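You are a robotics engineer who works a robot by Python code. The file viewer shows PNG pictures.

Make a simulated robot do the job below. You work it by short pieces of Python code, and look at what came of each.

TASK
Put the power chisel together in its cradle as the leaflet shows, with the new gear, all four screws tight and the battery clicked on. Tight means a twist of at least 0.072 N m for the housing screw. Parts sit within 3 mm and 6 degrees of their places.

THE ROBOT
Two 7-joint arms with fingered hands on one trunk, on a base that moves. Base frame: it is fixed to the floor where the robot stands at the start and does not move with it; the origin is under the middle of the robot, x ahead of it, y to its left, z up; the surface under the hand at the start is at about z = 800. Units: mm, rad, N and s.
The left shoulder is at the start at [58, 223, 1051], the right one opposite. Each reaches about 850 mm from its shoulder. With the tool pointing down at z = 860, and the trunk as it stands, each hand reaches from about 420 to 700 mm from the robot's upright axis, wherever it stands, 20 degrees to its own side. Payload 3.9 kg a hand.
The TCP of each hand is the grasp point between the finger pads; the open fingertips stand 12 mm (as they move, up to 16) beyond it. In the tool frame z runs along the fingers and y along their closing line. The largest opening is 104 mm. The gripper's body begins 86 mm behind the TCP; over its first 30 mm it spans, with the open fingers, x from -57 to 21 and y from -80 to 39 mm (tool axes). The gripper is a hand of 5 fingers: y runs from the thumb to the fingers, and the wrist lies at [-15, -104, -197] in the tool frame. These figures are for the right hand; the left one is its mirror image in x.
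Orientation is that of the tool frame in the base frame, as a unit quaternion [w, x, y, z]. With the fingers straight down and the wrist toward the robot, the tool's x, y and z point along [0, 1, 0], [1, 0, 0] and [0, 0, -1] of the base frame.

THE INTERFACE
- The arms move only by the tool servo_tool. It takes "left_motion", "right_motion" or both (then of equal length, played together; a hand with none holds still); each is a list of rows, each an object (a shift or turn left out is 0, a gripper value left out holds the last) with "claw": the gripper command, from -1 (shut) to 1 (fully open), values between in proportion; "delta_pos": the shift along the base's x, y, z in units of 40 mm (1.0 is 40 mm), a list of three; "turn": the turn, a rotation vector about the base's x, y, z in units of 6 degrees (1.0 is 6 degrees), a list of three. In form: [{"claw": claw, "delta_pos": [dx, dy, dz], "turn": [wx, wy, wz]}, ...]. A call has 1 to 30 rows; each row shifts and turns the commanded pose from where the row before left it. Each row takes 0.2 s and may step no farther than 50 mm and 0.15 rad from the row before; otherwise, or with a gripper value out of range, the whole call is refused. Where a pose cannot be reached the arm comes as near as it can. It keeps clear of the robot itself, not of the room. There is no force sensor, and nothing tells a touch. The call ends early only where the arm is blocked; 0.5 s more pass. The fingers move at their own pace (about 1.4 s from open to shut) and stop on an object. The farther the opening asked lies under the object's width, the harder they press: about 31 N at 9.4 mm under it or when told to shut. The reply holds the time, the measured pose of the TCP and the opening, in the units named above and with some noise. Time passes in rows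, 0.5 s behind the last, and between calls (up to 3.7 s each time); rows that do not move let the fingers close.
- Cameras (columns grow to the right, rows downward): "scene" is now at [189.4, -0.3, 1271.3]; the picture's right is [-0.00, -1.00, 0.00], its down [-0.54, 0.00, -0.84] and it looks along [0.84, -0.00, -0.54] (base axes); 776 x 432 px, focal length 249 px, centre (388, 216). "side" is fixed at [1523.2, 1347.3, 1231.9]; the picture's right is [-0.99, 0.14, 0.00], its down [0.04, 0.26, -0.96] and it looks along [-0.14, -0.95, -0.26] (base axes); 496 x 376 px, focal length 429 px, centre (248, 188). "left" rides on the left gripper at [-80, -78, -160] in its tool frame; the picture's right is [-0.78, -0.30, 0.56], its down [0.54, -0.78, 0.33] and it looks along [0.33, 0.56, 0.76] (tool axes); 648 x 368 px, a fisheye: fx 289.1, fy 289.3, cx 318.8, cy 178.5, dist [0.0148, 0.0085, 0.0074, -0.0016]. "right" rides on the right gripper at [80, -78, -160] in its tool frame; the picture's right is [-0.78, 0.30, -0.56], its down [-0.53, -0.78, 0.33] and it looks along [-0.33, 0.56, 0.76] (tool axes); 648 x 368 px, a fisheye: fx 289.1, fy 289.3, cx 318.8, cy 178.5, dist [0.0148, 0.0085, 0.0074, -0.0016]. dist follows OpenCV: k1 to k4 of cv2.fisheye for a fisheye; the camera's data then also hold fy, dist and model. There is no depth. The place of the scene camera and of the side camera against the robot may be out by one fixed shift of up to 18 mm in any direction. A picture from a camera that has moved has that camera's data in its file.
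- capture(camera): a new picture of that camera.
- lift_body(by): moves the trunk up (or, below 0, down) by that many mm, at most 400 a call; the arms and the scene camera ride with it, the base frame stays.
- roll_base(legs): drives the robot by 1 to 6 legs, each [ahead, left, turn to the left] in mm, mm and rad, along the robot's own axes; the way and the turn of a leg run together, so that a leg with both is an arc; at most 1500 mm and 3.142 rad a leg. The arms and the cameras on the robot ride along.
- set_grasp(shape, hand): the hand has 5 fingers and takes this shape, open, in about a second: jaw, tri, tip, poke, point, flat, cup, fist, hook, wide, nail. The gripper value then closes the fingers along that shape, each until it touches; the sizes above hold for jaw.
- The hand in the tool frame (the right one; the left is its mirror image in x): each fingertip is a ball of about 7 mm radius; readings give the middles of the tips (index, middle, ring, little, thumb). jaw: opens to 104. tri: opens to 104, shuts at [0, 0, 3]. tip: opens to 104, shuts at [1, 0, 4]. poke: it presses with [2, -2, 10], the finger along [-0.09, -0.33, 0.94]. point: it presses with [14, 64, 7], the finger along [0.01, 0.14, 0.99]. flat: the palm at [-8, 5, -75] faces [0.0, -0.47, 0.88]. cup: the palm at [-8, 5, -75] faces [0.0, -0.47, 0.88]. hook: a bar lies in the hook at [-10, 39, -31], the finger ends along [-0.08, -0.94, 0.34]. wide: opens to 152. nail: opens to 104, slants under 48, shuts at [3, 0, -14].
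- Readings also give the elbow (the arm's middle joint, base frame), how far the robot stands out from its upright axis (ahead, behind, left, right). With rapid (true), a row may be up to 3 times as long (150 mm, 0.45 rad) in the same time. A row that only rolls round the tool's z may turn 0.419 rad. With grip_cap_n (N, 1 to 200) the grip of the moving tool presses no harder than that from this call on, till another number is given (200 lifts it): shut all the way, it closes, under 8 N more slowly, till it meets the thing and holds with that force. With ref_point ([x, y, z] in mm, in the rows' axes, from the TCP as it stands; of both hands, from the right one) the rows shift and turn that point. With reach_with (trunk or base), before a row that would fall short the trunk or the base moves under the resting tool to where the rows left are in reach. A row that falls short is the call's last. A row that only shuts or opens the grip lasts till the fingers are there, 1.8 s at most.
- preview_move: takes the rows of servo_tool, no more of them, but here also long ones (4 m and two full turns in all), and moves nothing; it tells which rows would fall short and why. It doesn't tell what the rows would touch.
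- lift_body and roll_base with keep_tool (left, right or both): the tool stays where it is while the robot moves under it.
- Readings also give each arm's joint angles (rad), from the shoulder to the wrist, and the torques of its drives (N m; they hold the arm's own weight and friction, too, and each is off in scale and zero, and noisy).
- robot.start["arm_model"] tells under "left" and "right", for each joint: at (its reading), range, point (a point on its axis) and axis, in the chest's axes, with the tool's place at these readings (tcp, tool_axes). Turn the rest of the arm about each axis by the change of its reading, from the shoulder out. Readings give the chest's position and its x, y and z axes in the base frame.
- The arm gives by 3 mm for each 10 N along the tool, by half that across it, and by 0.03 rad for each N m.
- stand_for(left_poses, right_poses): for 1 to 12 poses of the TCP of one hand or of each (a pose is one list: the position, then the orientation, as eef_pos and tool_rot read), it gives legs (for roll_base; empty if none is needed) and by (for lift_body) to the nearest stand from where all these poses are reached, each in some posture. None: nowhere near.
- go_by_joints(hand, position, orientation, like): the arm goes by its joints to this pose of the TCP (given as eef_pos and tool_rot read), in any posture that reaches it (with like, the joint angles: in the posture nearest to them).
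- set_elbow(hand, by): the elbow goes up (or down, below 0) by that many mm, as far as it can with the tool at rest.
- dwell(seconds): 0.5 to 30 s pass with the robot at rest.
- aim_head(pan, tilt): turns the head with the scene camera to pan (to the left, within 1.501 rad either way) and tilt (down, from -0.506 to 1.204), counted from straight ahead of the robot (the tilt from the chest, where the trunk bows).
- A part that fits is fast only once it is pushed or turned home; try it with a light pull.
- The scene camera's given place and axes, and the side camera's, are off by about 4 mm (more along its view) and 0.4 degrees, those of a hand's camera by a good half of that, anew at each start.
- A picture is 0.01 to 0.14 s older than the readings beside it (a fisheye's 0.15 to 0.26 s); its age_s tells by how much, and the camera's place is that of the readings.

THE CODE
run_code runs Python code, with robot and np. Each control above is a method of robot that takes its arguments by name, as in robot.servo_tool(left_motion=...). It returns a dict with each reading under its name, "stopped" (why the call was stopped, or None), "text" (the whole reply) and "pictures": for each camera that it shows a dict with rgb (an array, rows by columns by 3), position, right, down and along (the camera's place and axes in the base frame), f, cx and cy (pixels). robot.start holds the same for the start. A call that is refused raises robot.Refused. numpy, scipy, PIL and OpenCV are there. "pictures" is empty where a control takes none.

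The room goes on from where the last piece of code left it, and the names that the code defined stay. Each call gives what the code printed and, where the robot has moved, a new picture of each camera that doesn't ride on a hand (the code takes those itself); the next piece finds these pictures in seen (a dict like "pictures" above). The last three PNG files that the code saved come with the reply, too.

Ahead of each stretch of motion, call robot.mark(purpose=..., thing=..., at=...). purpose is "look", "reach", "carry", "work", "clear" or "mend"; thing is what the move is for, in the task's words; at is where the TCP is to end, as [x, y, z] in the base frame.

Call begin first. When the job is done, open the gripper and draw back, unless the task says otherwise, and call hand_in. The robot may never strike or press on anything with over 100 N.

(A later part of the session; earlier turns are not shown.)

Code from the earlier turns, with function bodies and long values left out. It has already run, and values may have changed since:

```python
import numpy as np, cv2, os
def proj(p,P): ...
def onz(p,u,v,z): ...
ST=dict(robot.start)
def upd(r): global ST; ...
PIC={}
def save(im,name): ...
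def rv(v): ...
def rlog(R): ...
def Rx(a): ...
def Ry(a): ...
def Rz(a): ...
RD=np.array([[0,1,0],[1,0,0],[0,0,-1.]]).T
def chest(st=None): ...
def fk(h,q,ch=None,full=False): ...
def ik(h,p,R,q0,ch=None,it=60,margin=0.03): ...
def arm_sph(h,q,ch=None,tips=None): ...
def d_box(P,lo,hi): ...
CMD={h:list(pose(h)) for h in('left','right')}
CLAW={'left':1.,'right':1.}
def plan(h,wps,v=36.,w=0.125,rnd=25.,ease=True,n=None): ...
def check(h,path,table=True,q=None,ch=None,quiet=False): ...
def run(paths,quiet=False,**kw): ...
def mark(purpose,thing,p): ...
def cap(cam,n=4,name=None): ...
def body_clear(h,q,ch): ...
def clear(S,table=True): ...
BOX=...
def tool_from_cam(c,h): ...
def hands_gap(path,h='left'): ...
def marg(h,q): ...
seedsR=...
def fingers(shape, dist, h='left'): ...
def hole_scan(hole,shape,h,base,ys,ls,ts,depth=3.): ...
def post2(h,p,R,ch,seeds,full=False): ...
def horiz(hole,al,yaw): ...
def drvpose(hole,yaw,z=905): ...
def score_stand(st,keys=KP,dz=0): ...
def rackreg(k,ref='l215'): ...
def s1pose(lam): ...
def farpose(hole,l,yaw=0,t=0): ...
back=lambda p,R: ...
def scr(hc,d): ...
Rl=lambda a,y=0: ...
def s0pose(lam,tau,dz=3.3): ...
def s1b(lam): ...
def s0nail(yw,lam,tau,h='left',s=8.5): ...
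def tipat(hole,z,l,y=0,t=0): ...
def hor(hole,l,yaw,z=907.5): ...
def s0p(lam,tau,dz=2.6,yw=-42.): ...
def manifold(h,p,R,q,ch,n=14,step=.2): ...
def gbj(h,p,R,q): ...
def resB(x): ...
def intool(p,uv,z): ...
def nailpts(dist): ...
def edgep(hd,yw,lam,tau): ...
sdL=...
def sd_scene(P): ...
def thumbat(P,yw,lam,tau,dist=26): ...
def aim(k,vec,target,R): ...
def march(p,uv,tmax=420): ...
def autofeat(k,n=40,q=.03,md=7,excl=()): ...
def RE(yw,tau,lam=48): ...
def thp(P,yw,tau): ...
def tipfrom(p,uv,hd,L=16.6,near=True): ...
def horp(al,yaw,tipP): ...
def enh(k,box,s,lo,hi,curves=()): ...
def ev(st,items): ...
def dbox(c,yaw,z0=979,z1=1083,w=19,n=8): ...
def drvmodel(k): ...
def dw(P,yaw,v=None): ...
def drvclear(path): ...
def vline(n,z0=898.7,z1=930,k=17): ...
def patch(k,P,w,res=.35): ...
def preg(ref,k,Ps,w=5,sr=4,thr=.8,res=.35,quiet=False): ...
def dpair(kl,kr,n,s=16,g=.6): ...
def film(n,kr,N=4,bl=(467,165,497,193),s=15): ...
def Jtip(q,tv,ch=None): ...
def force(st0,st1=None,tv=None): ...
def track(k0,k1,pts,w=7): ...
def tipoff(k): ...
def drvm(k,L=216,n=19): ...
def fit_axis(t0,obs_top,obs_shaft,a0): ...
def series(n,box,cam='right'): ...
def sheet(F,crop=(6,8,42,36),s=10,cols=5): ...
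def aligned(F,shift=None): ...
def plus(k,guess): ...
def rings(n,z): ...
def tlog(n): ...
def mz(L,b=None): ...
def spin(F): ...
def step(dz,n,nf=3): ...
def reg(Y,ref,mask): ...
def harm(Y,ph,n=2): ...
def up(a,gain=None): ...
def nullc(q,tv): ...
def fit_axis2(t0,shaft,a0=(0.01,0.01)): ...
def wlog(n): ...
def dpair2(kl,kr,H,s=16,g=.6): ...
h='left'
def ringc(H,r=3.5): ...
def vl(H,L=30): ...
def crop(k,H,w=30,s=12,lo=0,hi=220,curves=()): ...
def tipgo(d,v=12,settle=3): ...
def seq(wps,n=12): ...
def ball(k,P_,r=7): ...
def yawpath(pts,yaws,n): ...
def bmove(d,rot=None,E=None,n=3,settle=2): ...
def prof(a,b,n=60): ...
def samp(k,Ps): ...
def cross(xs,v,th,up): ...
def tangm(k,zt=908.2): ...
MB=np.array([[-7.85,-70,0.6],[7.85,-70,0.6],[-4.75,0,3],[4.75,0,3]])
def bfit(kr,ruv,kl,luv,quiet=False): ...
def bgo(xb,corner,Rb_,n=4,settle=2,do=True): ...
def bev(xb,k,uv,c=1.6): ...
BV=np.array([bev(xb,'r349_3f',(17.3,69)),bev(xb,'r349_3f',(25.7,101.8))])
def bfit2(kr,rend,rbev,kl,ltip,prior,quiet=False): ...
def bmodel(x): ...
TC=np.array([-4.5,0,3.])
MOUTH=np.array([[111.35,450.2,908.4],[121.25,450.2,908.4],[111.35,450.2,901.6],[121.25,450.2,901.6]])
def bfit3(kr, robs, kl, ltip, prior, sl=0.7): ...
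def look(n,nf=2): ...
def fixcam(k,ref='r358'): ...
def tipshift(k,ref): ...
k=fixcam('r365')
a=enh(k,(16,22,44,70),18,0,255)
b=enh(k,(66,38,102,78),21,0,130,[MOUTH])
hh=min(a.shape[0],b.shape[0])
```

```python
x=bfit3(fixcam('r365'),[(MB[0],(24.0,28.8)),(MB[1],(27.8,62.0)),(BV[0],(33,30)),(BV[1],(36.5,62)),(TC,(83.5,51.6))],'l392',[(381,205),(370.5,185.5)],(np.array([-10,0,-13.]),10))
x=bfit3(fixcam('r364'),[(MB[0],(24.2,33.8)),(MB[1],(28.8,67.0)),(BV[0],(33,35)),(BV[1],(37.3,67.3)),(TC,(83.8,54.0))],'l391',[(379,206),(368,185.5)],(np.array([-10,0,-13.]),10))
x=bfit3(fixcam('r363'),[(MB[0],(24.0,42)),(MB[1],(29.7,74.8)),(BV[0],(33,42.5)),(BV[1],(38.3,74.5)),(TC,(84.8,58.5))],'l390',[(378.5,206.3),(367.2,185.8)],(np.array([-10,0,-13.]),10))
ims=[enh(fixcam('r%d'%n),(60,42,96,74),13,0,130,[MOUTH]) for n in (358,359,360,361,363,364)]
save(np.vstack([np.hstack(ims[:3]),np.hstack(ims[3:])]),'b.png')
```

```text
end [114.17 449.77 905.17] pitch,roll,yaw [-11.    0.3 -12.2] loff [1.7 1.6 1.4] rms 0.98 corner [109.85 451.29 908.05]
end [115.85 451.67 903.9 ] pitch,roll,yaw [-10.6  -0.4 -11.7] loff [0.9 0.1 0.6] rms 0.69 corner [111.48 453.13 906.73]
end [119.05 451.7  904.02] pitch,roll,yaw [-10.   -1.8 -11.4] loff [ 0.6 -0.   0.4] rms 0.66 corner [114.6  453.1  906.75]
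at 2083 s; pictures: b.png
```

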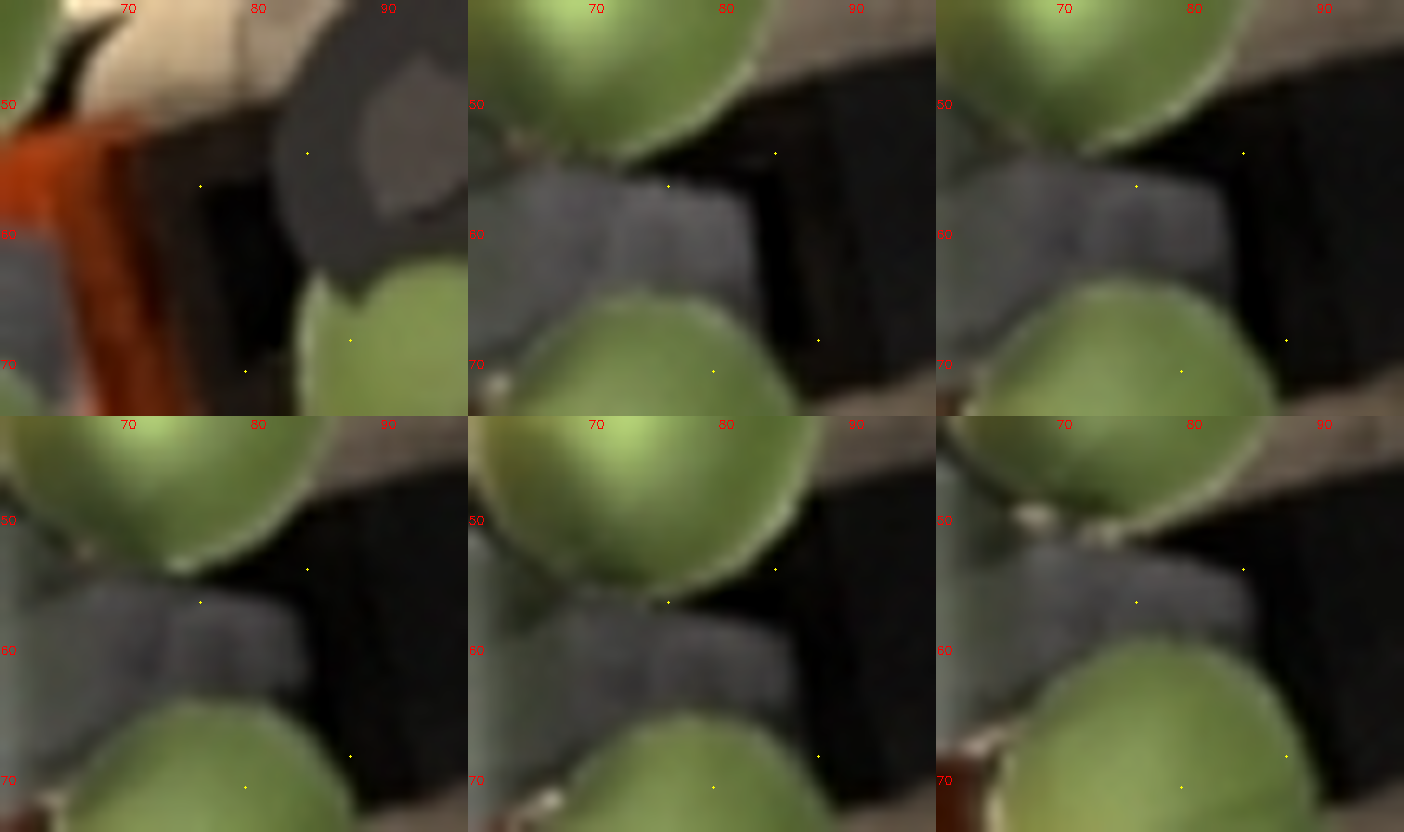

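```python
ims=[];ims2=[]
for i in range(4):
    cap('left',1,'t%d'%i); tipshift('t%d'%i,'l387'); ims.append(enh('t%d'%i,(290,175,390,260),4,20,220))
    cap('right',1,'u%d'%i); ims2.append(enh(fixcam('u%d'%i),(12,20,112,80),4,0,160))
    print(tool_from_cam(PIC['t%d'%i],'left')[0])
save(np.vstack([np.hstack(ims),np.hstack(ims2)]),'a.png')
```

```text
tip shift t0 [4.71 0.18] 0.99
[110.95 422.84 905.78]
tip shift t1 [4.67 0.21] 0.99
[110.95 422.83 905.77]
tip shift t2 [9.52 4.49] 0.99
[110.95 422.83 905.77]
tip shift t3 [9.53 4.5 ] 0.99
[110.95 422.84 905.78]
at 2089 s; pictures: a.png
```

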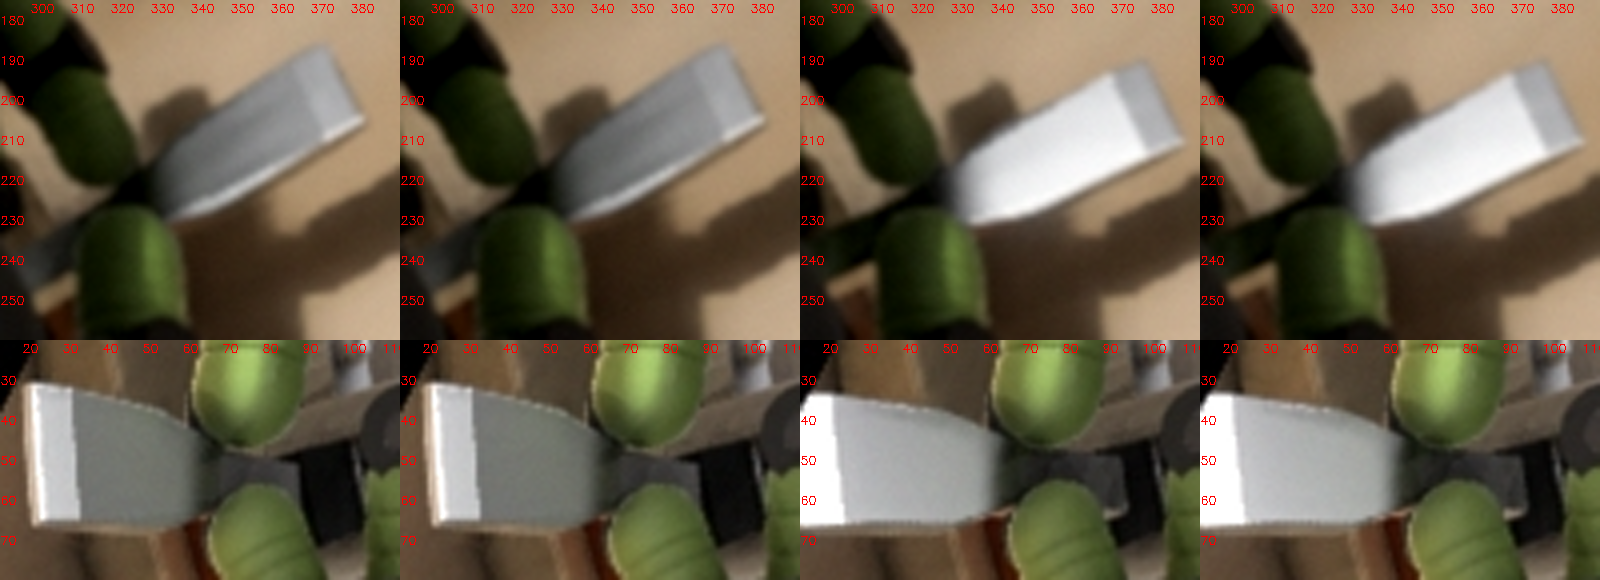

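```python
cap('right',2,'r366'); cap('left',1,'l393'); tipshift('l393','l387')
k=fixcam('r366')
a=enh(k,(2,26,34,74),17,0,255); b=enh(k,(66,38,102,78),21,0,130,[MOUTH])
hh=min(a.shape[0],b.shape[0]); save(np.hstack([a[:hh],b[:hh]]),'b.png')
save(enh('l393',(355,182,395,224),20,60,255),'a.png')
```

```text
tip shift l393 [9.55 4.48] 0.99
at 2092 s; pictures: b.png, a.png
```

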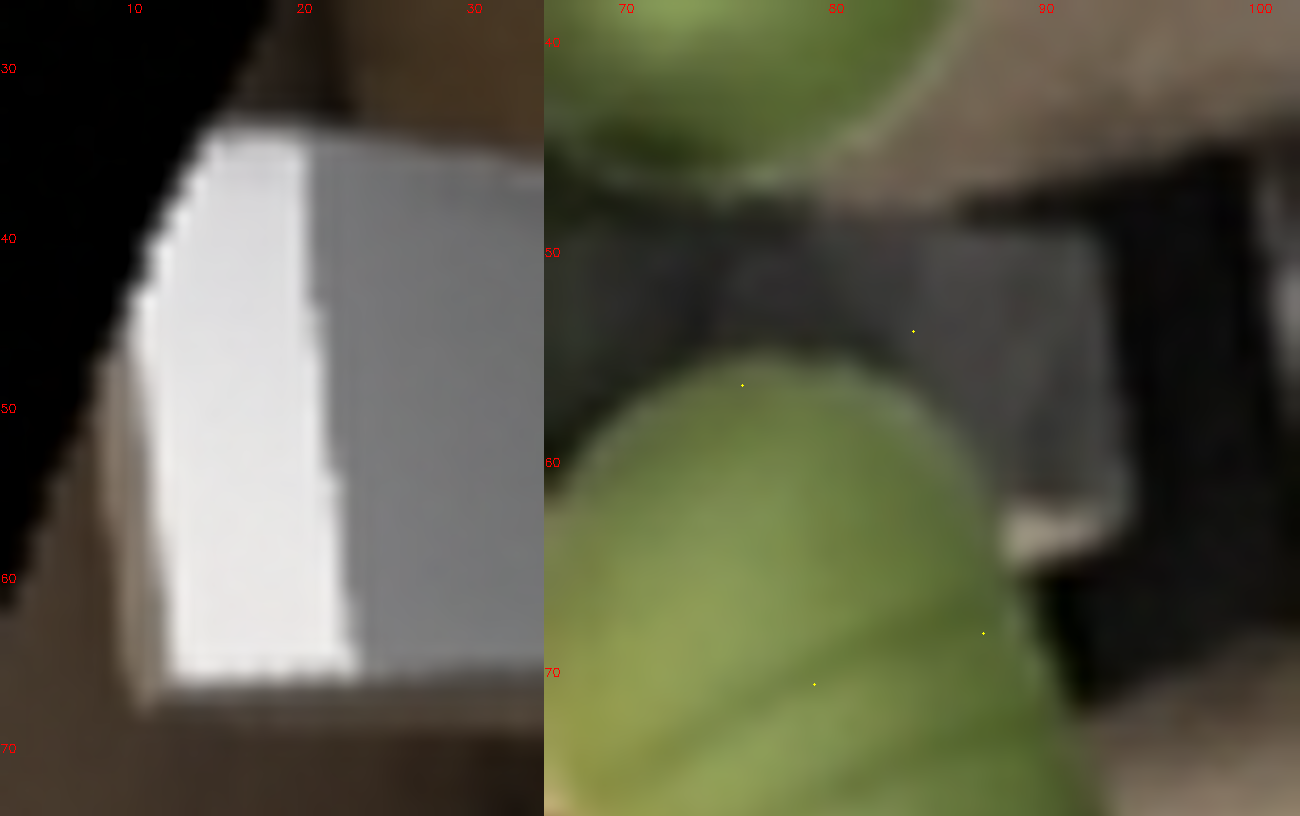

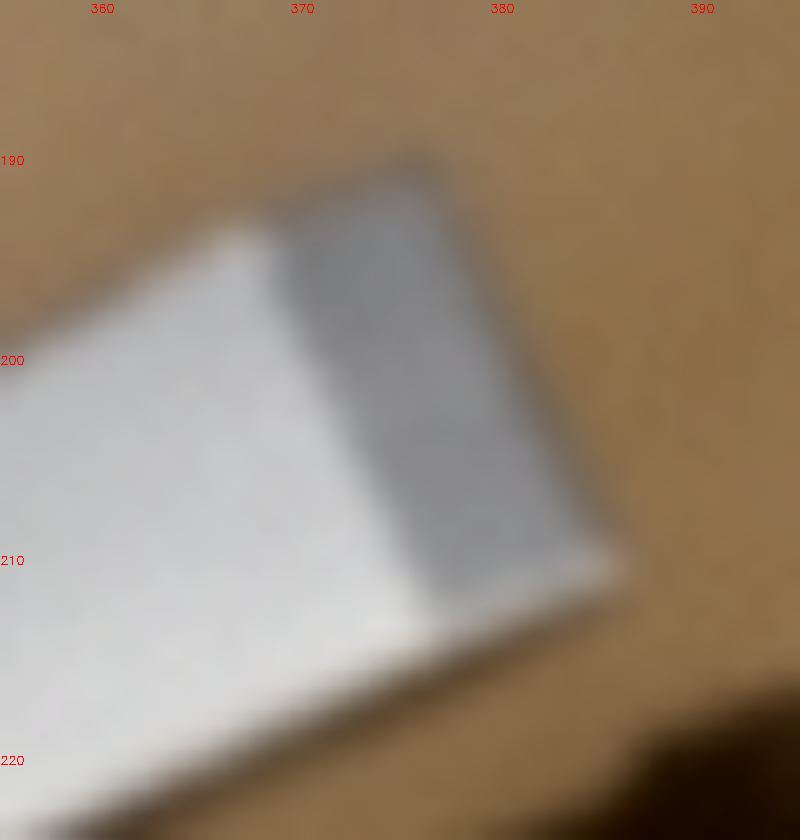

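```python
x=bfit3(fixcam('r366'),[(MB[1],(12.3,66.3)),(BV[0],(20,33.8)),(BV[1],(23,65.8)),(TC,(92.6,49.0)),(TC*[-1,1,1],(94,62.3))],'l393',[(386,210.8),(376,190)],(np.array([5,0,-13.]),10))
R_=rv(np.radians(x[3:6]))
for m in ([-4.6,0,-3],[4.6,0,-3],[0,-30,0],[0,-70,0]): print(m,(x[:3]+R_@np.array(m)).round(1))
p0,R0=CMD[h][0].copy(),CMD[h][1].copy()
print('end in tool',R0.T@(x[:3]-p0))
print(ST.keys())
```

```text
end [114.46 449.64 912.8 ] pitch,roll,yaw [  2.5  -0.9 -13. ] loff [1.4 0.7 0.8] rms 0.67 corner [110.01 450.54 915.75]
[-4.6, 0, -3] [110.  450.8 909.8]
[4.6, 0, -3] [119.  448.7 909.8]
[0, -30, 0] [107.7 420.4 911.5]
[0, -70, 0] [ 98.7 381.5 909.7]
end in tool [24.3  -2.59 -9.72]
dict_keys(['stopped', 'text', 'time', 'left_eef_pos', 'left_tool_rot', 'left_opening', 'left_shape', 'left_fingertips', 'left_joint angles', 'left_joint torques', 'left_elbow', 'right_eef_pos', 'right_tool_rot', 'right_opening', 'right_shape', 'right_fingertips', 'right_joint angles', 'right_joint torques', 'right_elbow', 'trunk travel left (down, up)', 'robot x, y, heading', 'stands out', 'chest position', 'chest axes', 'head pan, tilt', 'pictures', 'arm_model', "right joints allow a turn about the tool's z of", 'cut short', "left joints allow a turn about the tool's z of", 'taken'])
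at 2092 s; pictures: none, as the robot has not moved
```

```python
print(ST['left_fingertips'])
Eb=x[:3].copy()
for ang in (-8,-11,-14):
    Rr_=Rx(ang); pt=np.array([116.5,447,903.5])+Rr_@(p0-Eb); Rt=Rr_@R0
    print(ang,pt.round(1),np.degrees(rlog(Rt@RD.T)).round(1)); check(h,[(pt,Rt,-1)])
    F=np.array(ST['left_fingertips']).reshape(-1,3)
    print((pt+ (F@Rt.T if np.abs(F).max()<200 else (F-p0)@R0@Rt.T)).round(1))
save(enh(fixcam('r366'),(0,0,260,200),5,0,200),'a.png')
```

```text
[[-3.2, 8.5, -13.4], [8.4, -3.5, -54.9], [25.5, -6.2, -60.9], [36.7, -6.6, -67.2], [-2.6, -11.6, -15.3]]
-8 [113.3 421.2 899.8] [-13.8  -4.5 -14.4]
left 1 rows; ik err 0.0 q [ 60.  27. -83. 114.  18. -89. 102.] {'cradle': (25.0, 16, 0), 'works': (16.0, 8, 0), 'table': (46.0, 16, 0)}
[[120.  419.4 914.5]
 [109.4 443.3 950.7]
 [110.9 461.5 952.4]
 [113.1 473.7 955.9]
 [100.7 425.2 914. ]]
-11 [113.3 421.  901.2] [-16.8  -4.9 -14.2]
left 1 rows; ik err 0.0 q [ 59.  28. -82. 115.  16. -87. 103.] {'cradle': (25.0, 16, 0), 'works': (15.0, 8, 0), 'table': (47.0, 16, 0)}
[[120.  420.  915.9]
 [109.4 445.8 950.9]
 [110.9 464.1 951.6]
 [113.1 476.4 954.5]
 [100.7 425.8 915.1]]
-14 [113.3 420.9 902.6] [-19.7  -5.3 -14.1]
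left 1 rows; ik err 0.0 q [ 58.  30. -82. 117.  14. -85. 105.] {'cradle': (26.0, 16, 0), 'works': (14.0, 8, 0), 'table': (48.0, 16, 0)}
[[120.  420.7 917.3]
 [109.4 448.3 950.9]
 [110.9 466.6 950.6]
 [113.1 479.  952.8]
 [100.7 426.4 916.2]]
at 2092 s; pictures: a.png
```

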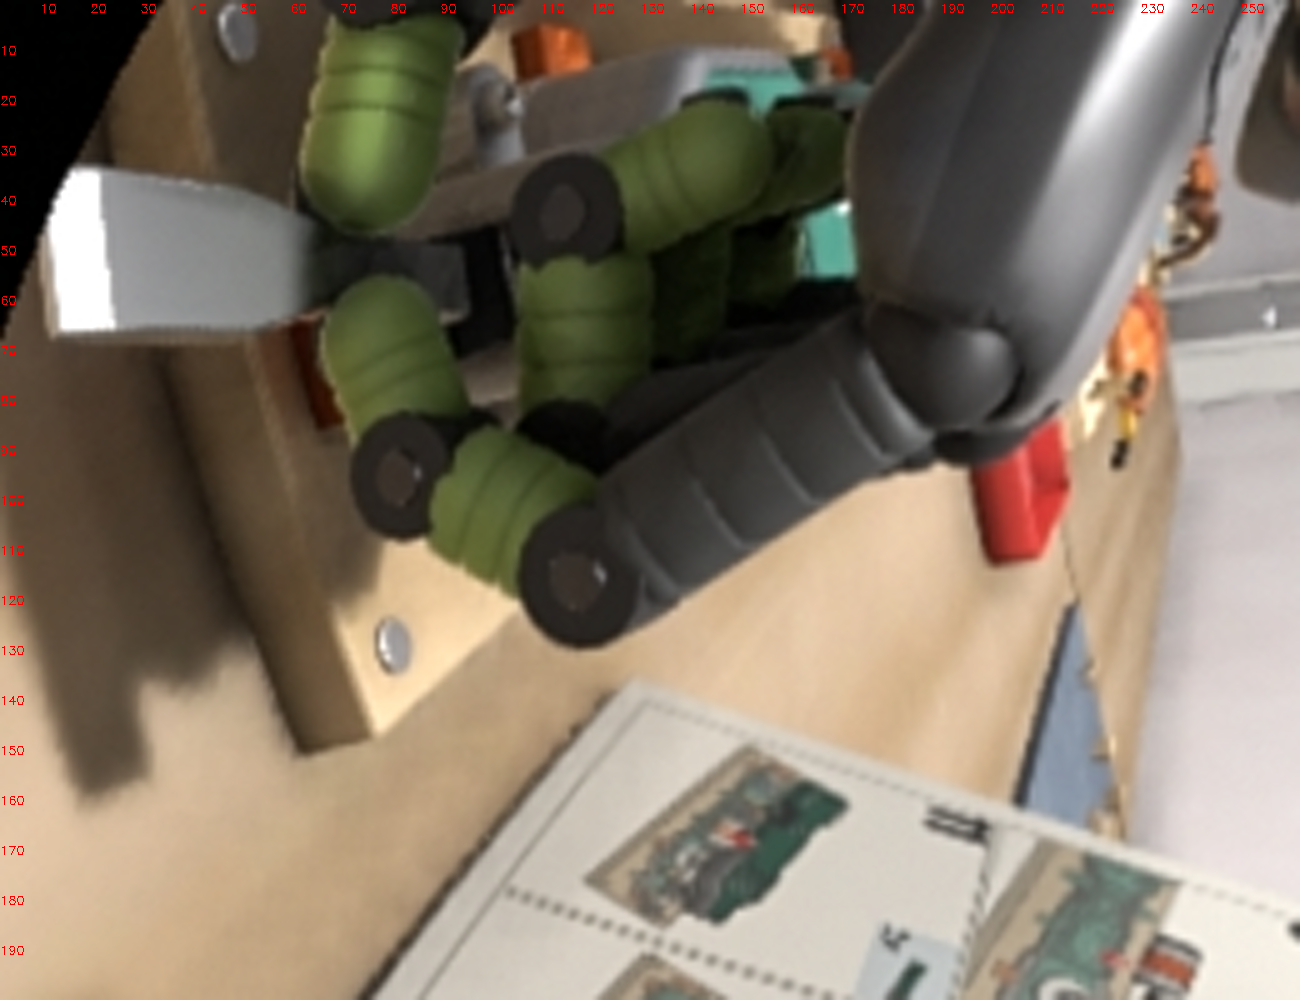

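```python
Cn=np.array([110.0,450.4,915.8])
mark('mend','blade',[113.3,420.9,902.6])
bmove([0.5,-3.0,0],n=2,settle=0)
Cn=Cn+[0.5,-3,0]
bmove(np.array([113.0,447.2,906.2])-Cn,rot=[-14.5,0,2.0],E=Cn,n=8,settle=3)
look(367,2); tipshift('l394','l393')
```

```text
left at [110.61 420.98 906.4 ] rot [ -5.87  -3.3  -14.24] err [-1.12 -0.58  0.82] [-0.03, 0.22, 0.35] open 5.7 q [ 63.  23. -83. 112.  23. -97.  97.] elbow [ 112.  766. 1074.] t 2093.1
left at [114.53 420.21 903.1 ] rot [-20.08  -5.1  -12.  ] err [-0.63  0.53  0.33] [0.12, 0.33, 0.05] open 0.1 q [ 58.  29. -82. 117.  14. -86. 107.] elbow [ 103.  808. 1054.] t 2096.1
[115.26 419.52 902.97] [115.16 419.68 902.77]
at 2098 s; pictures: scene, side, b.png, a.png
```

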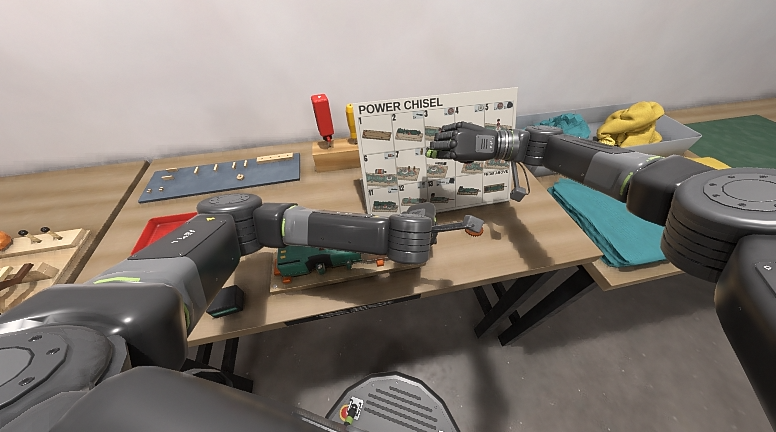

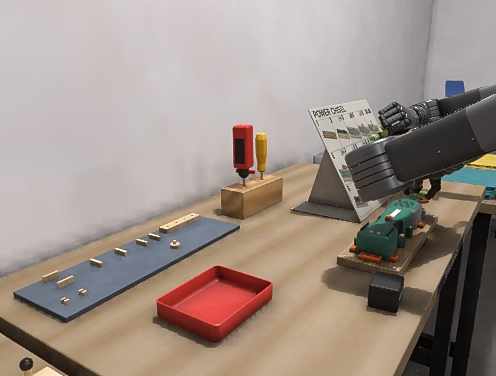

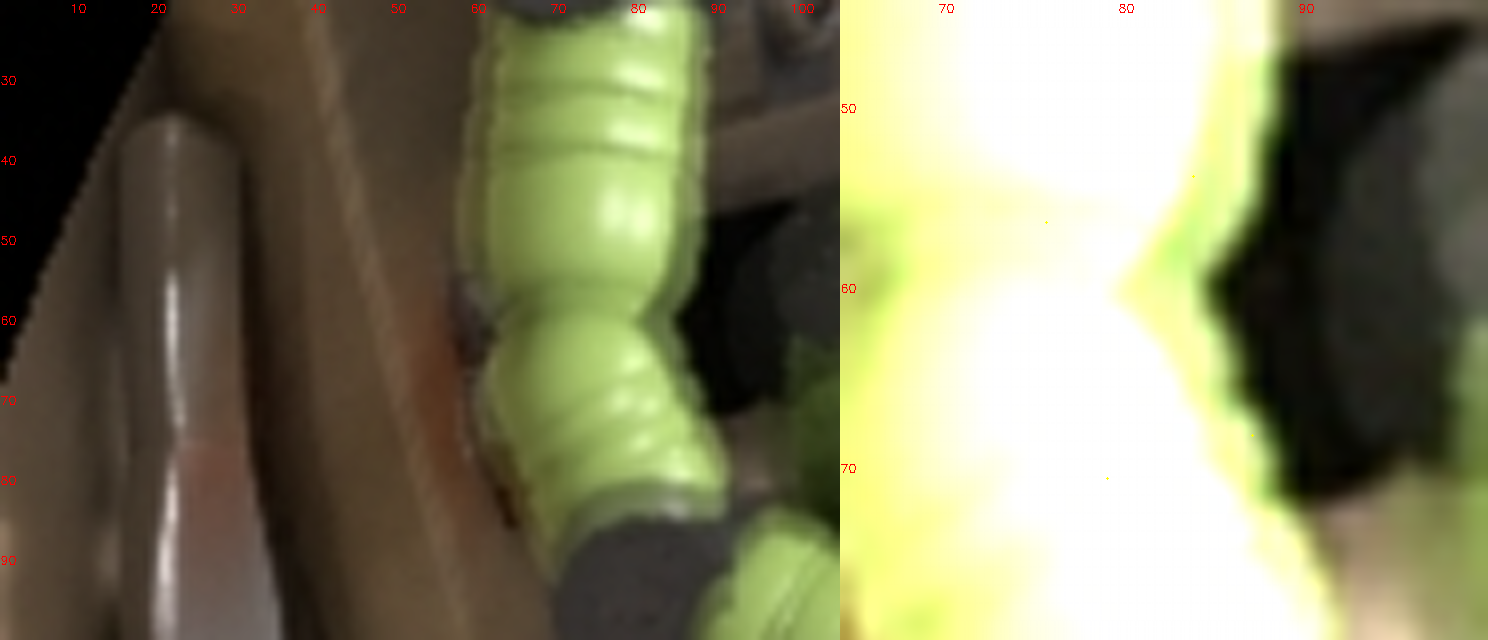

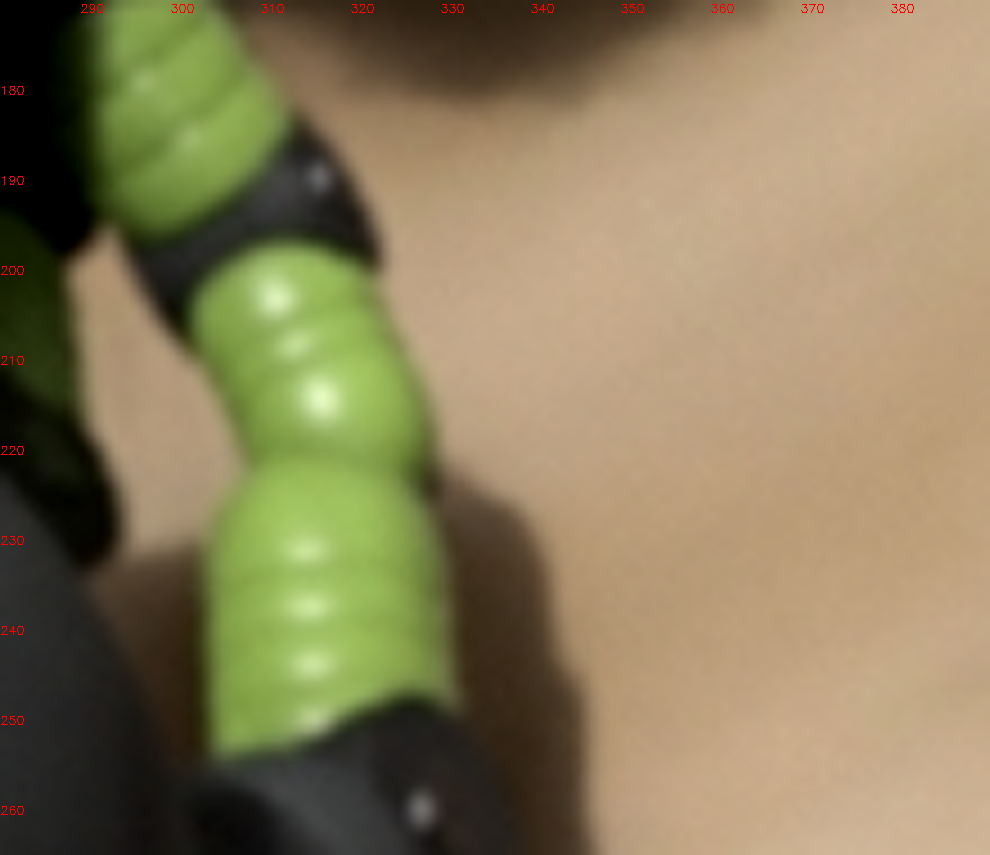

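```python
cap('right',2,'r368'); cap('left',1,'l395'); cap('scene',2,'s52')
save(enh('r368',(0,0,200,200),5,0,180),'a.png')
save(enh('l395',(0,0,648,368),2,0,255),'b.png')
save(enh('s52',(380,200,500,300),9,0,255),'c.png')
```

```text
at 2105 s; pictures: a.png, b.png, c.png
```

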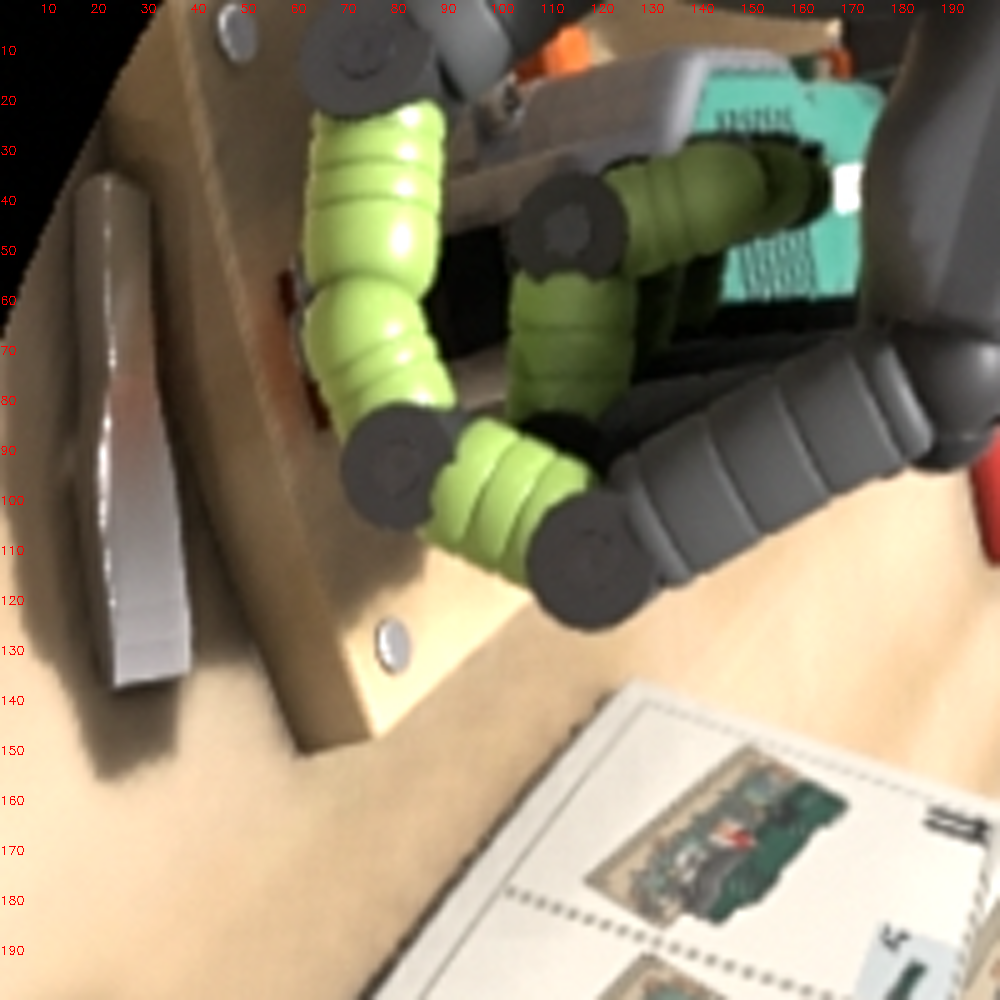

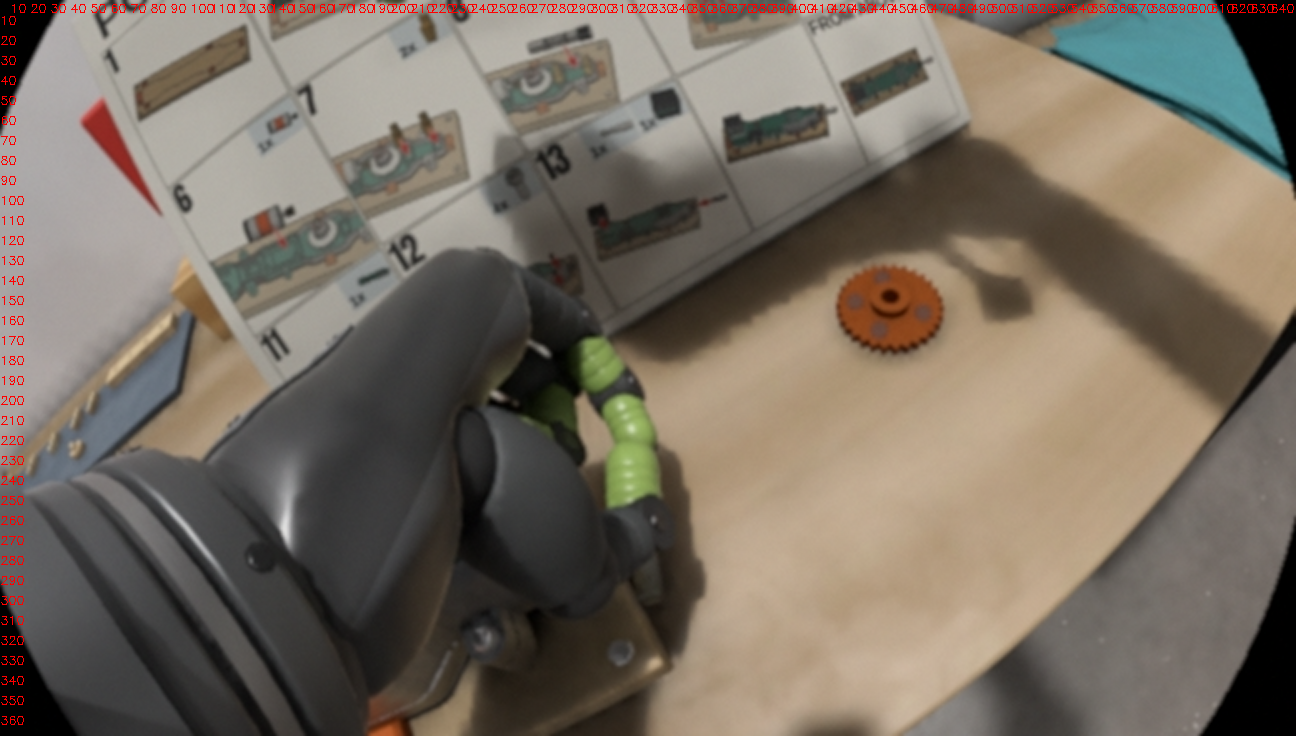

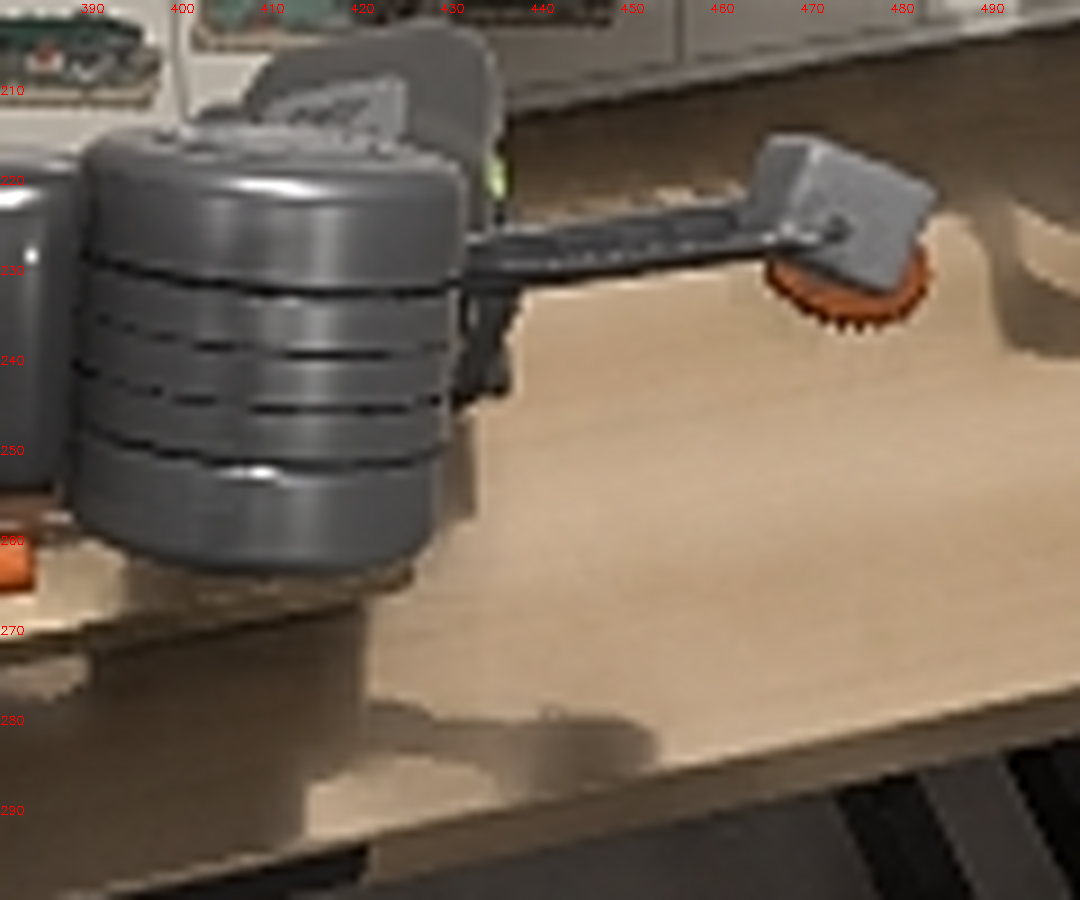

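```python
k=fixcam('r368')
save(np.hstack([enh(k,(6,28,46,88),16,10,160),enh(k,(6,82,46,142),16,10,200)]),'a.png')
for nm,uv,z in [('tip near',(23,137.5),862),('tip far',(38,134.5),862),('end',(22,35),866),('cradle bottom corner',(60,150),860),('cradle top corner',(74.5,147),878.1),('cradle bottom',(30,35),860)]:
    print(nm,onz(PIC[k],*uv,z) if onz.__code__.co_argcount==4 else onz(PIC[k],uv,z))
```

```text
tip near [148.7  418.91 862.  ]
tip far [153.2  434.08 862.  ]
end [ 85.64 443.96 866.  ]
cradle bottom corner [174.31 453.41 860.  ]
cradle top corner [173.35 449.37 878.1 ]
cradle bottom [ 85.61 459.76 860.  ]
at 2105 s; pictures: a.png
```

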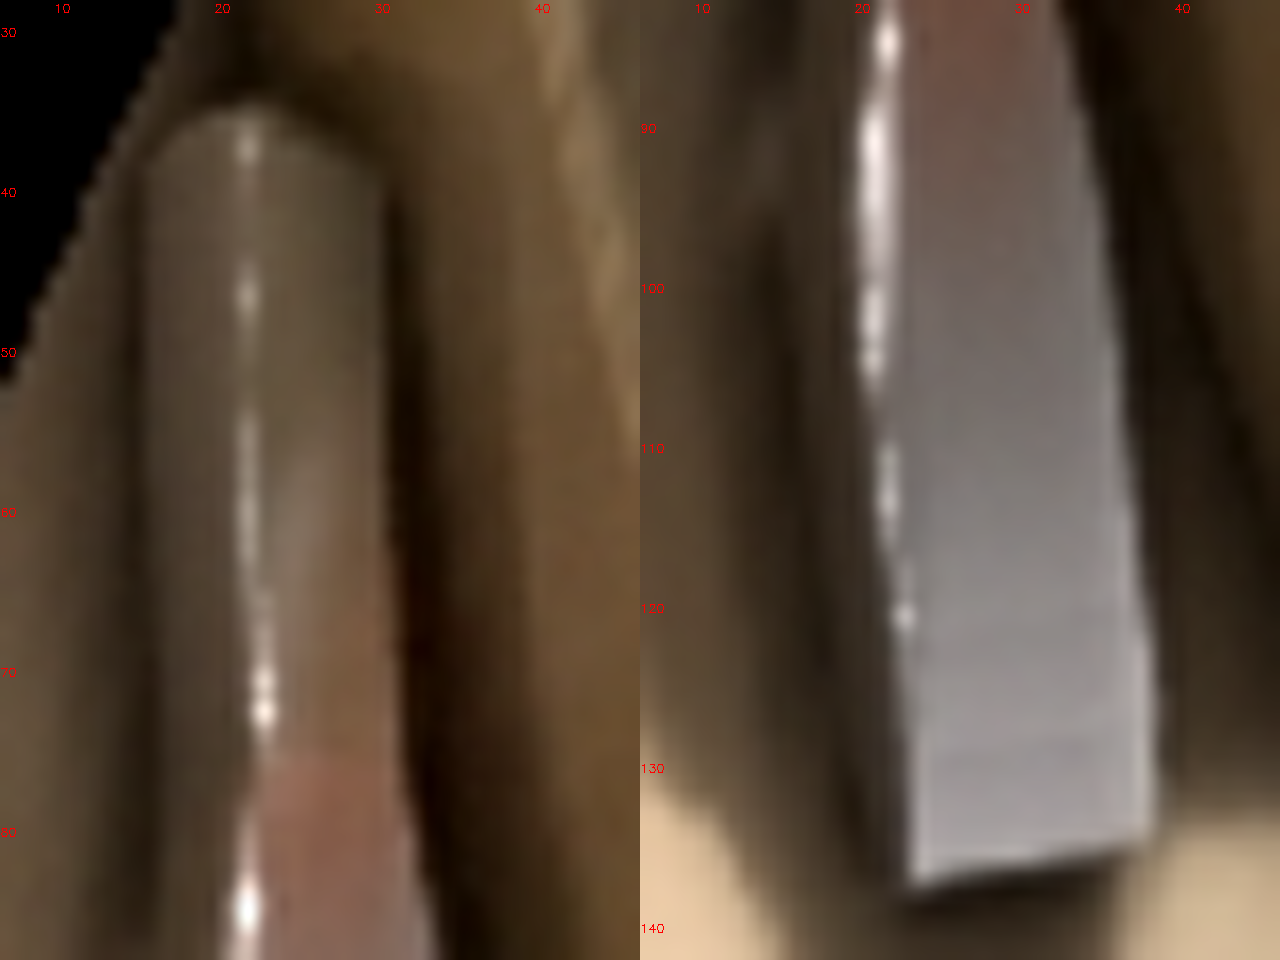

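```python
print(BOX)
def Rflat(psi,pitch=0,roll=0):
    z=np.array([np.cos(np.radians(psi)),np.sin(np.radians(psi)),0]); y=np.array([0,0,-1.])
    return Rx(pitch)@Ry(roll)@np.c_[np.cross(y,z),y,z]
ch=chest()
import time
for hh_,sd,psis in (('left',sdL,(-20,0,20,45)),('right',seedsR,(30,45,60,90))):
    for psi in psis:
        s=post2(hh_,[116,402,906],Rflat(psi,0,3),ch,sd+[ST[hh_+'_joint angles']] if isinstance(sd,list) else sd)
        print(hh_,psi,round(s[0],1),None if s[1] is None else np.degrees(s[1]).round(0))
```

```text
{'cradle': ([57, 450, 860], [174, 805, 892]), 'bat': ([25, 850, 860], [82, 915, 905]), 'red': ([215, 955, 860], [340, 1120, 895]), 'works': ([83, 468, 880], [150, 781, 929]), 'btn': ([108, 673, 880], [124, 688, 933])}
left -20 25.8 [  85.    4. -121.  106.   30.  -89.  -52.]
left 0 17.6 [  84.   -5. -119.   91.   44.  -97.  -44.]
left 20 10.5 [  80.  -12. -114.   72.   53. -105.  -41.]
left 45 -99 None
right 30 34.0 [  41.   35.  -63.  108. -130.   45.    3.]
right 45 45.1 [  27.   22.  -35.   99. -115.   67.  -37.]
right 60 57.1 [ 54.  34. -71.  87. -77.  51. -56.]
right 90 28.0 [ 65.  19. -77.  53. 122. -81.  86.]
at 2105 s; pictures: none, as the robot has not moved
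```

```python
print('right q',np.degrees(ST['right_joint angles']).round(0),CMD['right'][0].round(0),np.degrees(rlog(CMD['right'][1]@RD.T)).round(0))
ql=np.array(ST['left_joint angles']); qr=np.array(ST['right_joint angles'])
for yaw in (-10,0,15,30,45,72):
    s=post2('left',[105,390,853],Rz(yaw)@RD,ch,[ql]); print('L',yaw,round(s[0],1),None if s[1] is None else np.degrees(s[1]).round(0))
for yaw,p in ((0,[131,432,872]),(-18,[131,432,872]),(-45,[120,400,872]),(-70,[110,385,872]),(-90,[105,377,872])):
    s=post2('right',p,Rz(yaw)@RD,ch,[qr]+list(seedsR)); print('R',yaw,round(s[0],1),None if s[1] is None else np.degrees(s[1]).round(0))
print(ST['left_fingertips'],ST['right_fingertips'])
```

```text
right q [  89.   10. -116.   43. -159.  -70. -157.] [ 242.  407. 1047.] [-10. -69.  87.]
L -10 32.4 [  84.    9. -112.   95.   46.  -82.  117.]
L 0 28.6 [  85.    6. -113.   92.   51.  -86.  125.]
L 15 23.5 [  87.    0. -116.   85.   61.  -90.  136.]
L 30 19.9 [  86.   -3. -115.   77.   68.  -95.  144.]
L 45 16.0 [  85.   -6. -114.   69.   75.  -99.  152.]
L 72 7.5 [  88.  -15. -125.   51.  100.  -98.  165.]
R 0 41.2 [ 71.  18. -92.  97.  39. -63.  60.]
R -18 36.8 [ 67.  14. -88.  96.  31. -78.  76.]
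R -45 31.7 [  84.    9. -108.   94.   46.  -83.  112.]
R -70 25.0 [  89.    2. -115.   87. -119.   90.  -47.]
R -90 20.7 [  90.   -2. -116.   78. -107.   94.  -35.]
[[-4.2, 4.3, -12.5], [8.4, -4.5, -47.2], [25.3, -7.3, -54.9], [36.3, -8.5, -62.3], [-3.1, -7.1, -15.6]] [[1.1, 0.8, 3.0], [-9.4, -4.3, -48.5], [-25.3, -6.7, -55.1], [-35.2, -8.1, -61.4], [-4.5, -3.1, 2.0]]
at 2105 s; pictures: none, as the robot has not moved
```

```python
Rd0=Rz(-100)@RD
tipsT=[[-1.1,0.8,3.0],[9.4,-4.3,-48.5],[25.3,-6.7,-55.1],[35.2,-8.1,-61.4],[4.5,-3.1,2.0]]
pa=plan(h,[([128,412,925],Rz(-45)@RD,-1),([141,428,895],Rd0,-1)])
q1=check(h,pa); print('gap',hands_gap(pa), 'marg',marg(h,q1))
pb=[(np.array([141,430,872.])+t*np.array([-13,-57,0]),Rz(-100-45*t)@RD,-1) for t in np.linspace(0,1,10)]
q=q1
for p,R,c in pb:
    q,e1,e2=ik(h,p,R,q); S=arm_sph(h,q,tips=tipsT); B=arm_sph('right',qr)
    print(p.round(0),round(e1,1),np.degrees(q).round(0),round(marg(h,q)),round((np.linalg.norm(S[:,None,:3]-B[None,:,:3],axis=2)-S[:,None,3]-B[None,:,3]).min()),{k:v for k,v in clear(S,False).items() if v[0]<30}, round((d_box(S[:,:3],[108,450,898],[124.3,470,912])-S[:,3]).min()))
```

```text
left 15 rows; ik err 0.0 q [ 76.  35. -90.  92.  88. -46. -19.] {'leaf': (52.0, 12, 14), 'cradle': (16.0, 16, 14), 'works': (11.0, 8, 0), 'table': (40.0, 0, 14)}
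gap 41 marg 51.84998365476177
[141. 430. 872.] 0.0 [ 73.  35. -91.  91.  88. -44. -20.] 53 58 {'cradle': (-3.0, 17), 'works': (-4.0, 18)} 10
[140. 424. 872.] 0.0 [ 73.  33. -90.  88.  92. -46. -29.] 56 48 {'cradle': (3.0, 17), 'works': (3.0, 18)} 11
[138. 417. 872.] 0.0 [ 73.  31. -89.  84.  97. -49. -36.] 54 39 {'cradle': (10.0, 17), 'works': (10.0, 18)} 13
[137. 411. 872.] 0.0 [ 73.  29. -88.  81. 100. -52. -44.] 52 29 {'cradle': (17.0, 17), 'works': (18.0, 18)} 16
[135. 405. 872.] 0.0 [ 72.  27. -87.  77. 103. -55. -51.] 50 18 {'cradle': (23.0, 18), 'works': (25.0, 18)} 21
[134. 398. 872.] 0.0 [ 72.  24. -86.  74. 106. -58. -57.] 47 6 {'cradle': (28.0, 18)} 26
[132. 392. 872.] 0.0 [ 72.  22. -85.  70. 108. -62. -63.] 45 -8 {'leaf': (29.0, 24)} 33
[131. 386. 872.] 0.0 [ 73.  19. -85.  65. 109. -66. -69.] 42 -21 {'leaf': (26.0, 24)} 39
[129. 379. 872.] 0.0 [ 73.  16. -84.  61. 110. -69. -75.] 39 -35 {'leaf': (23.0, 24)} 46
[128. 373. 872.] 0.0 [ 73.  13. -84.  56. 111. -73. -81.] 36 -48 {'leaf': (20.0, 24)} 54
at 2105 s; pictures: none, as the robot has not moved
```

```python
Rw=Rflat(55,-8,0); pw=np.array([45,262,955.])
s=post2('right',pw,Rw,ch,[np.radians([54,34,-71,87,-77,51,-56])]); qw=s[1]; print(s[0],np.degrees(qw).round(0))
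A=arm_sph('left',ql)
def jpath(qa,qb,n=14):
    for t in np.linspace(0,1,n):
        q=qa+(qb-qa)*t; S=arm_sph('right',q); p,R=fk('right',q,ch)[:2]
        print(round(t,2),p.round(0),round((np.linalg.norm(S[:,None,:3]-A[None,:,:3],axis=2)-S[:,None,3]-A[None,:,3]).min()),round(body_clear('right',q,ch)),{k:v for k,v in clear(S).items() if v[0]<60})
jpath(qr,qw)
```

```text
47.178177162877894 [ 39.  49. -41.  97. -84.  68. -60.]
0.0 [ 240.  407. 1047.] 90 220 {'leaf': (33.0, 16)}
0.08 [ 260.  396. 1048.] 110 223 {'leaf': (17.0, 16)}
0.15 [ 275.  378. 1046.] 103 225 {'leaf': (8.0, 16)}
0.23 [ 284.  354. 1039.] 92 227 {'leaf': (-1.0, 16)}
0.31 [ 287.  328. 1027.] 95 228 {'leaf': (-8.0, 0)}
0.38 [ 283.  303. 1012.] 111 229 {'leaf': (-8.0, 0)}
0.46 [271. 281. 995.] 136 230 {'leaf': (-5.0, 16)}
0.54 [254. 264. 978.] 165 232 {'leaf': (-6.0, 0)}
0.62 [231. 252. 963.] 170 234 {'leaf': (9.0, 16)}
0.69 [202. 246. 952.] 166 236 {'leaf': (25.0, 0), 'table': (52.0, 15)}
0.77 [169. 245. 945.] 159 240 {'leaf': (51.0, 1), 'table': (42.0, 15)}
0.85 [132. 248. 944.] 152 245 {'table': (42.0, 15)}
0.92 [ 91. 254. 947.] 151 251 {'table': (47.0, 11)}
1.0 [ 45. 262. 955.] 158 257 {'table': (59.0, 7)}
at 2105 s; pictures: none, as the robot has not moved
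```

```python
p1=CMD['right'][0]+[-90,-110,45]
pr=plan('right',[(p1,None,None)])
q1r=check('right',pr); print(hands_gap(pr,'right'))
jpath(q1r,qw,10)
pw2=pw+[-20,-20,25]
s=post2('right',pw2,Rw,ch,[qw]); qw2=s[1]; print(s[0],np.degrees(qw2).round(0)); jpath(q1r,qw2,10)
```

```text
right 6 rows; ik err 0.0 q [  97.   31. -118.   60. -162.  -75. -156.] {'leaf': (39.0, 16, 0)}
92
0.0 [ 152.  297. 1092.] 131 252 {}
0.11 [ 191.  296. 1098.] 158 256 {}
0.22 [ 219.  280. 1097.] 145 258 {}
0.33 [ 233.  255. 1083.] 142 258 {}
0.44 [ 233.  232. 1058.] 163 258 {'leaf': (46.0, 16)}
0.56 [ 219.  218. 1027.] 196 257 {'leaf': (47.0, 16)}
0.67 [192. 215. 996.] 197 256 {'leaf': (57.0, 0)}
0.78 [154. 224. 971.] 179 255 {}
0.89 [104. 241. 957.] 162 255 {'table': (57.0, 11)}
1.0 [ 45. 262. 955.] 158 257 {'table': (59.0, 7)}
45.31719669901532 [ 42.  56. -43.  99. -78.  67. -61.]
0.0 [ 152.  297. 1092.] 131 252 {}
0.11 [ 190.  290. 1102.] 162 257 {}
0.22 [ 216.  266. 1103.] 154 261 {}
0.33 [ 227.  235. 1091.] 156 263 {}
0.44 [ 224.  207. 1067.] 182 264 {}
0.56 [ 207.  190. 1037.] 217 265 {}
0.67 [ 177.  187. 1009.] 222 267 {}
0.78 [136. 197. 987.] 207 269 {}
0.89 [ 85. 217. 977.] 192 272 {}
1.0 [ 25. 242. 980.] 167 277 {}
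at 2105 s; pictures: none, as the robot has not moved
```

```python
mark('mend','blade',[141,426,895])
pl=plan(h,[([128,402,935],Rz(-45)@RD,-1)])
run({'left':pl,'right':pr},grip_cap_n=40)
gbj('right',pw2,Rw,qw2)
upd(robot.set_grasp(shape='tip',hand='left')); CLAW[h]=1
Rd0=Rz(-98)@RD
pa=plan(h,[([137,412,925],Rz(-75)@RD,-0.6),([141,428,897],Rd0,-0.93)])
print(hands_gap(pa)); run({h:pa+[pa[-1]]*3})
print(ST['left_fingertips'])
cap('right',2,'r369'); cap('left',2,'l396')
save(enh('r369',(0,0,648,368),2,0,255),'a.png'); save(enh('l396',(220,130,420,310),5,0,255),'b.png')
```

```text
left at [126.93 400.82 935.5 ] rot [ -0.06   0.16 -45.04] err [-1.07 -1.18  0.5 ] [0.0, 0.16, -0.04] open 0.1 q [ 74.  28. -84. 107.  42. -76.  66.] elbow [ 132.  782. 1128.] t 2107.0
right at [ 150.66  294.76 1091.2 ] rot [ -9.5  -69.52  86.62] err [-1.34 -2.36 -0.79] [0.12, -0.01, 0.17] open 0.3 q [  97.   31. -119.   61. -161.  -75. -157.] elbow [-219.  138. 1238.] t 2107.0
None
right at [ 25.78 241.9  980.2 ] rot [ 88.46  41.73 -95.11] err [ 0.78 -0.1   0.2 ] [0.04, 0.02, 0.34] open 0.3 q [ 42.  56. -43.  99. -78.  67. -61.] elbow [-403.  116. 1078.] t 2111.9
148
left at [138.76 427.41 895.6 ] rot [  0.34   0.13 -97.7 ] err [-2.24 -0.59 -1.4 ] [0.29, -0.15, 0.3] open 0.6 q [ 74.  36. -87.  94.  84. -48. -14.] elbow [ 133.  829. 1134.] t 2116.4
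[[-1.4, 7.2, 4.9], [9.0, -4.6, -46.6], [25.3, -7.2, -55.2], [36.0, -8.0, -61.5], [-0.2, -9.0, 2.6]]
at 2119 s; pictures: scene, side, a.png, b.png
```

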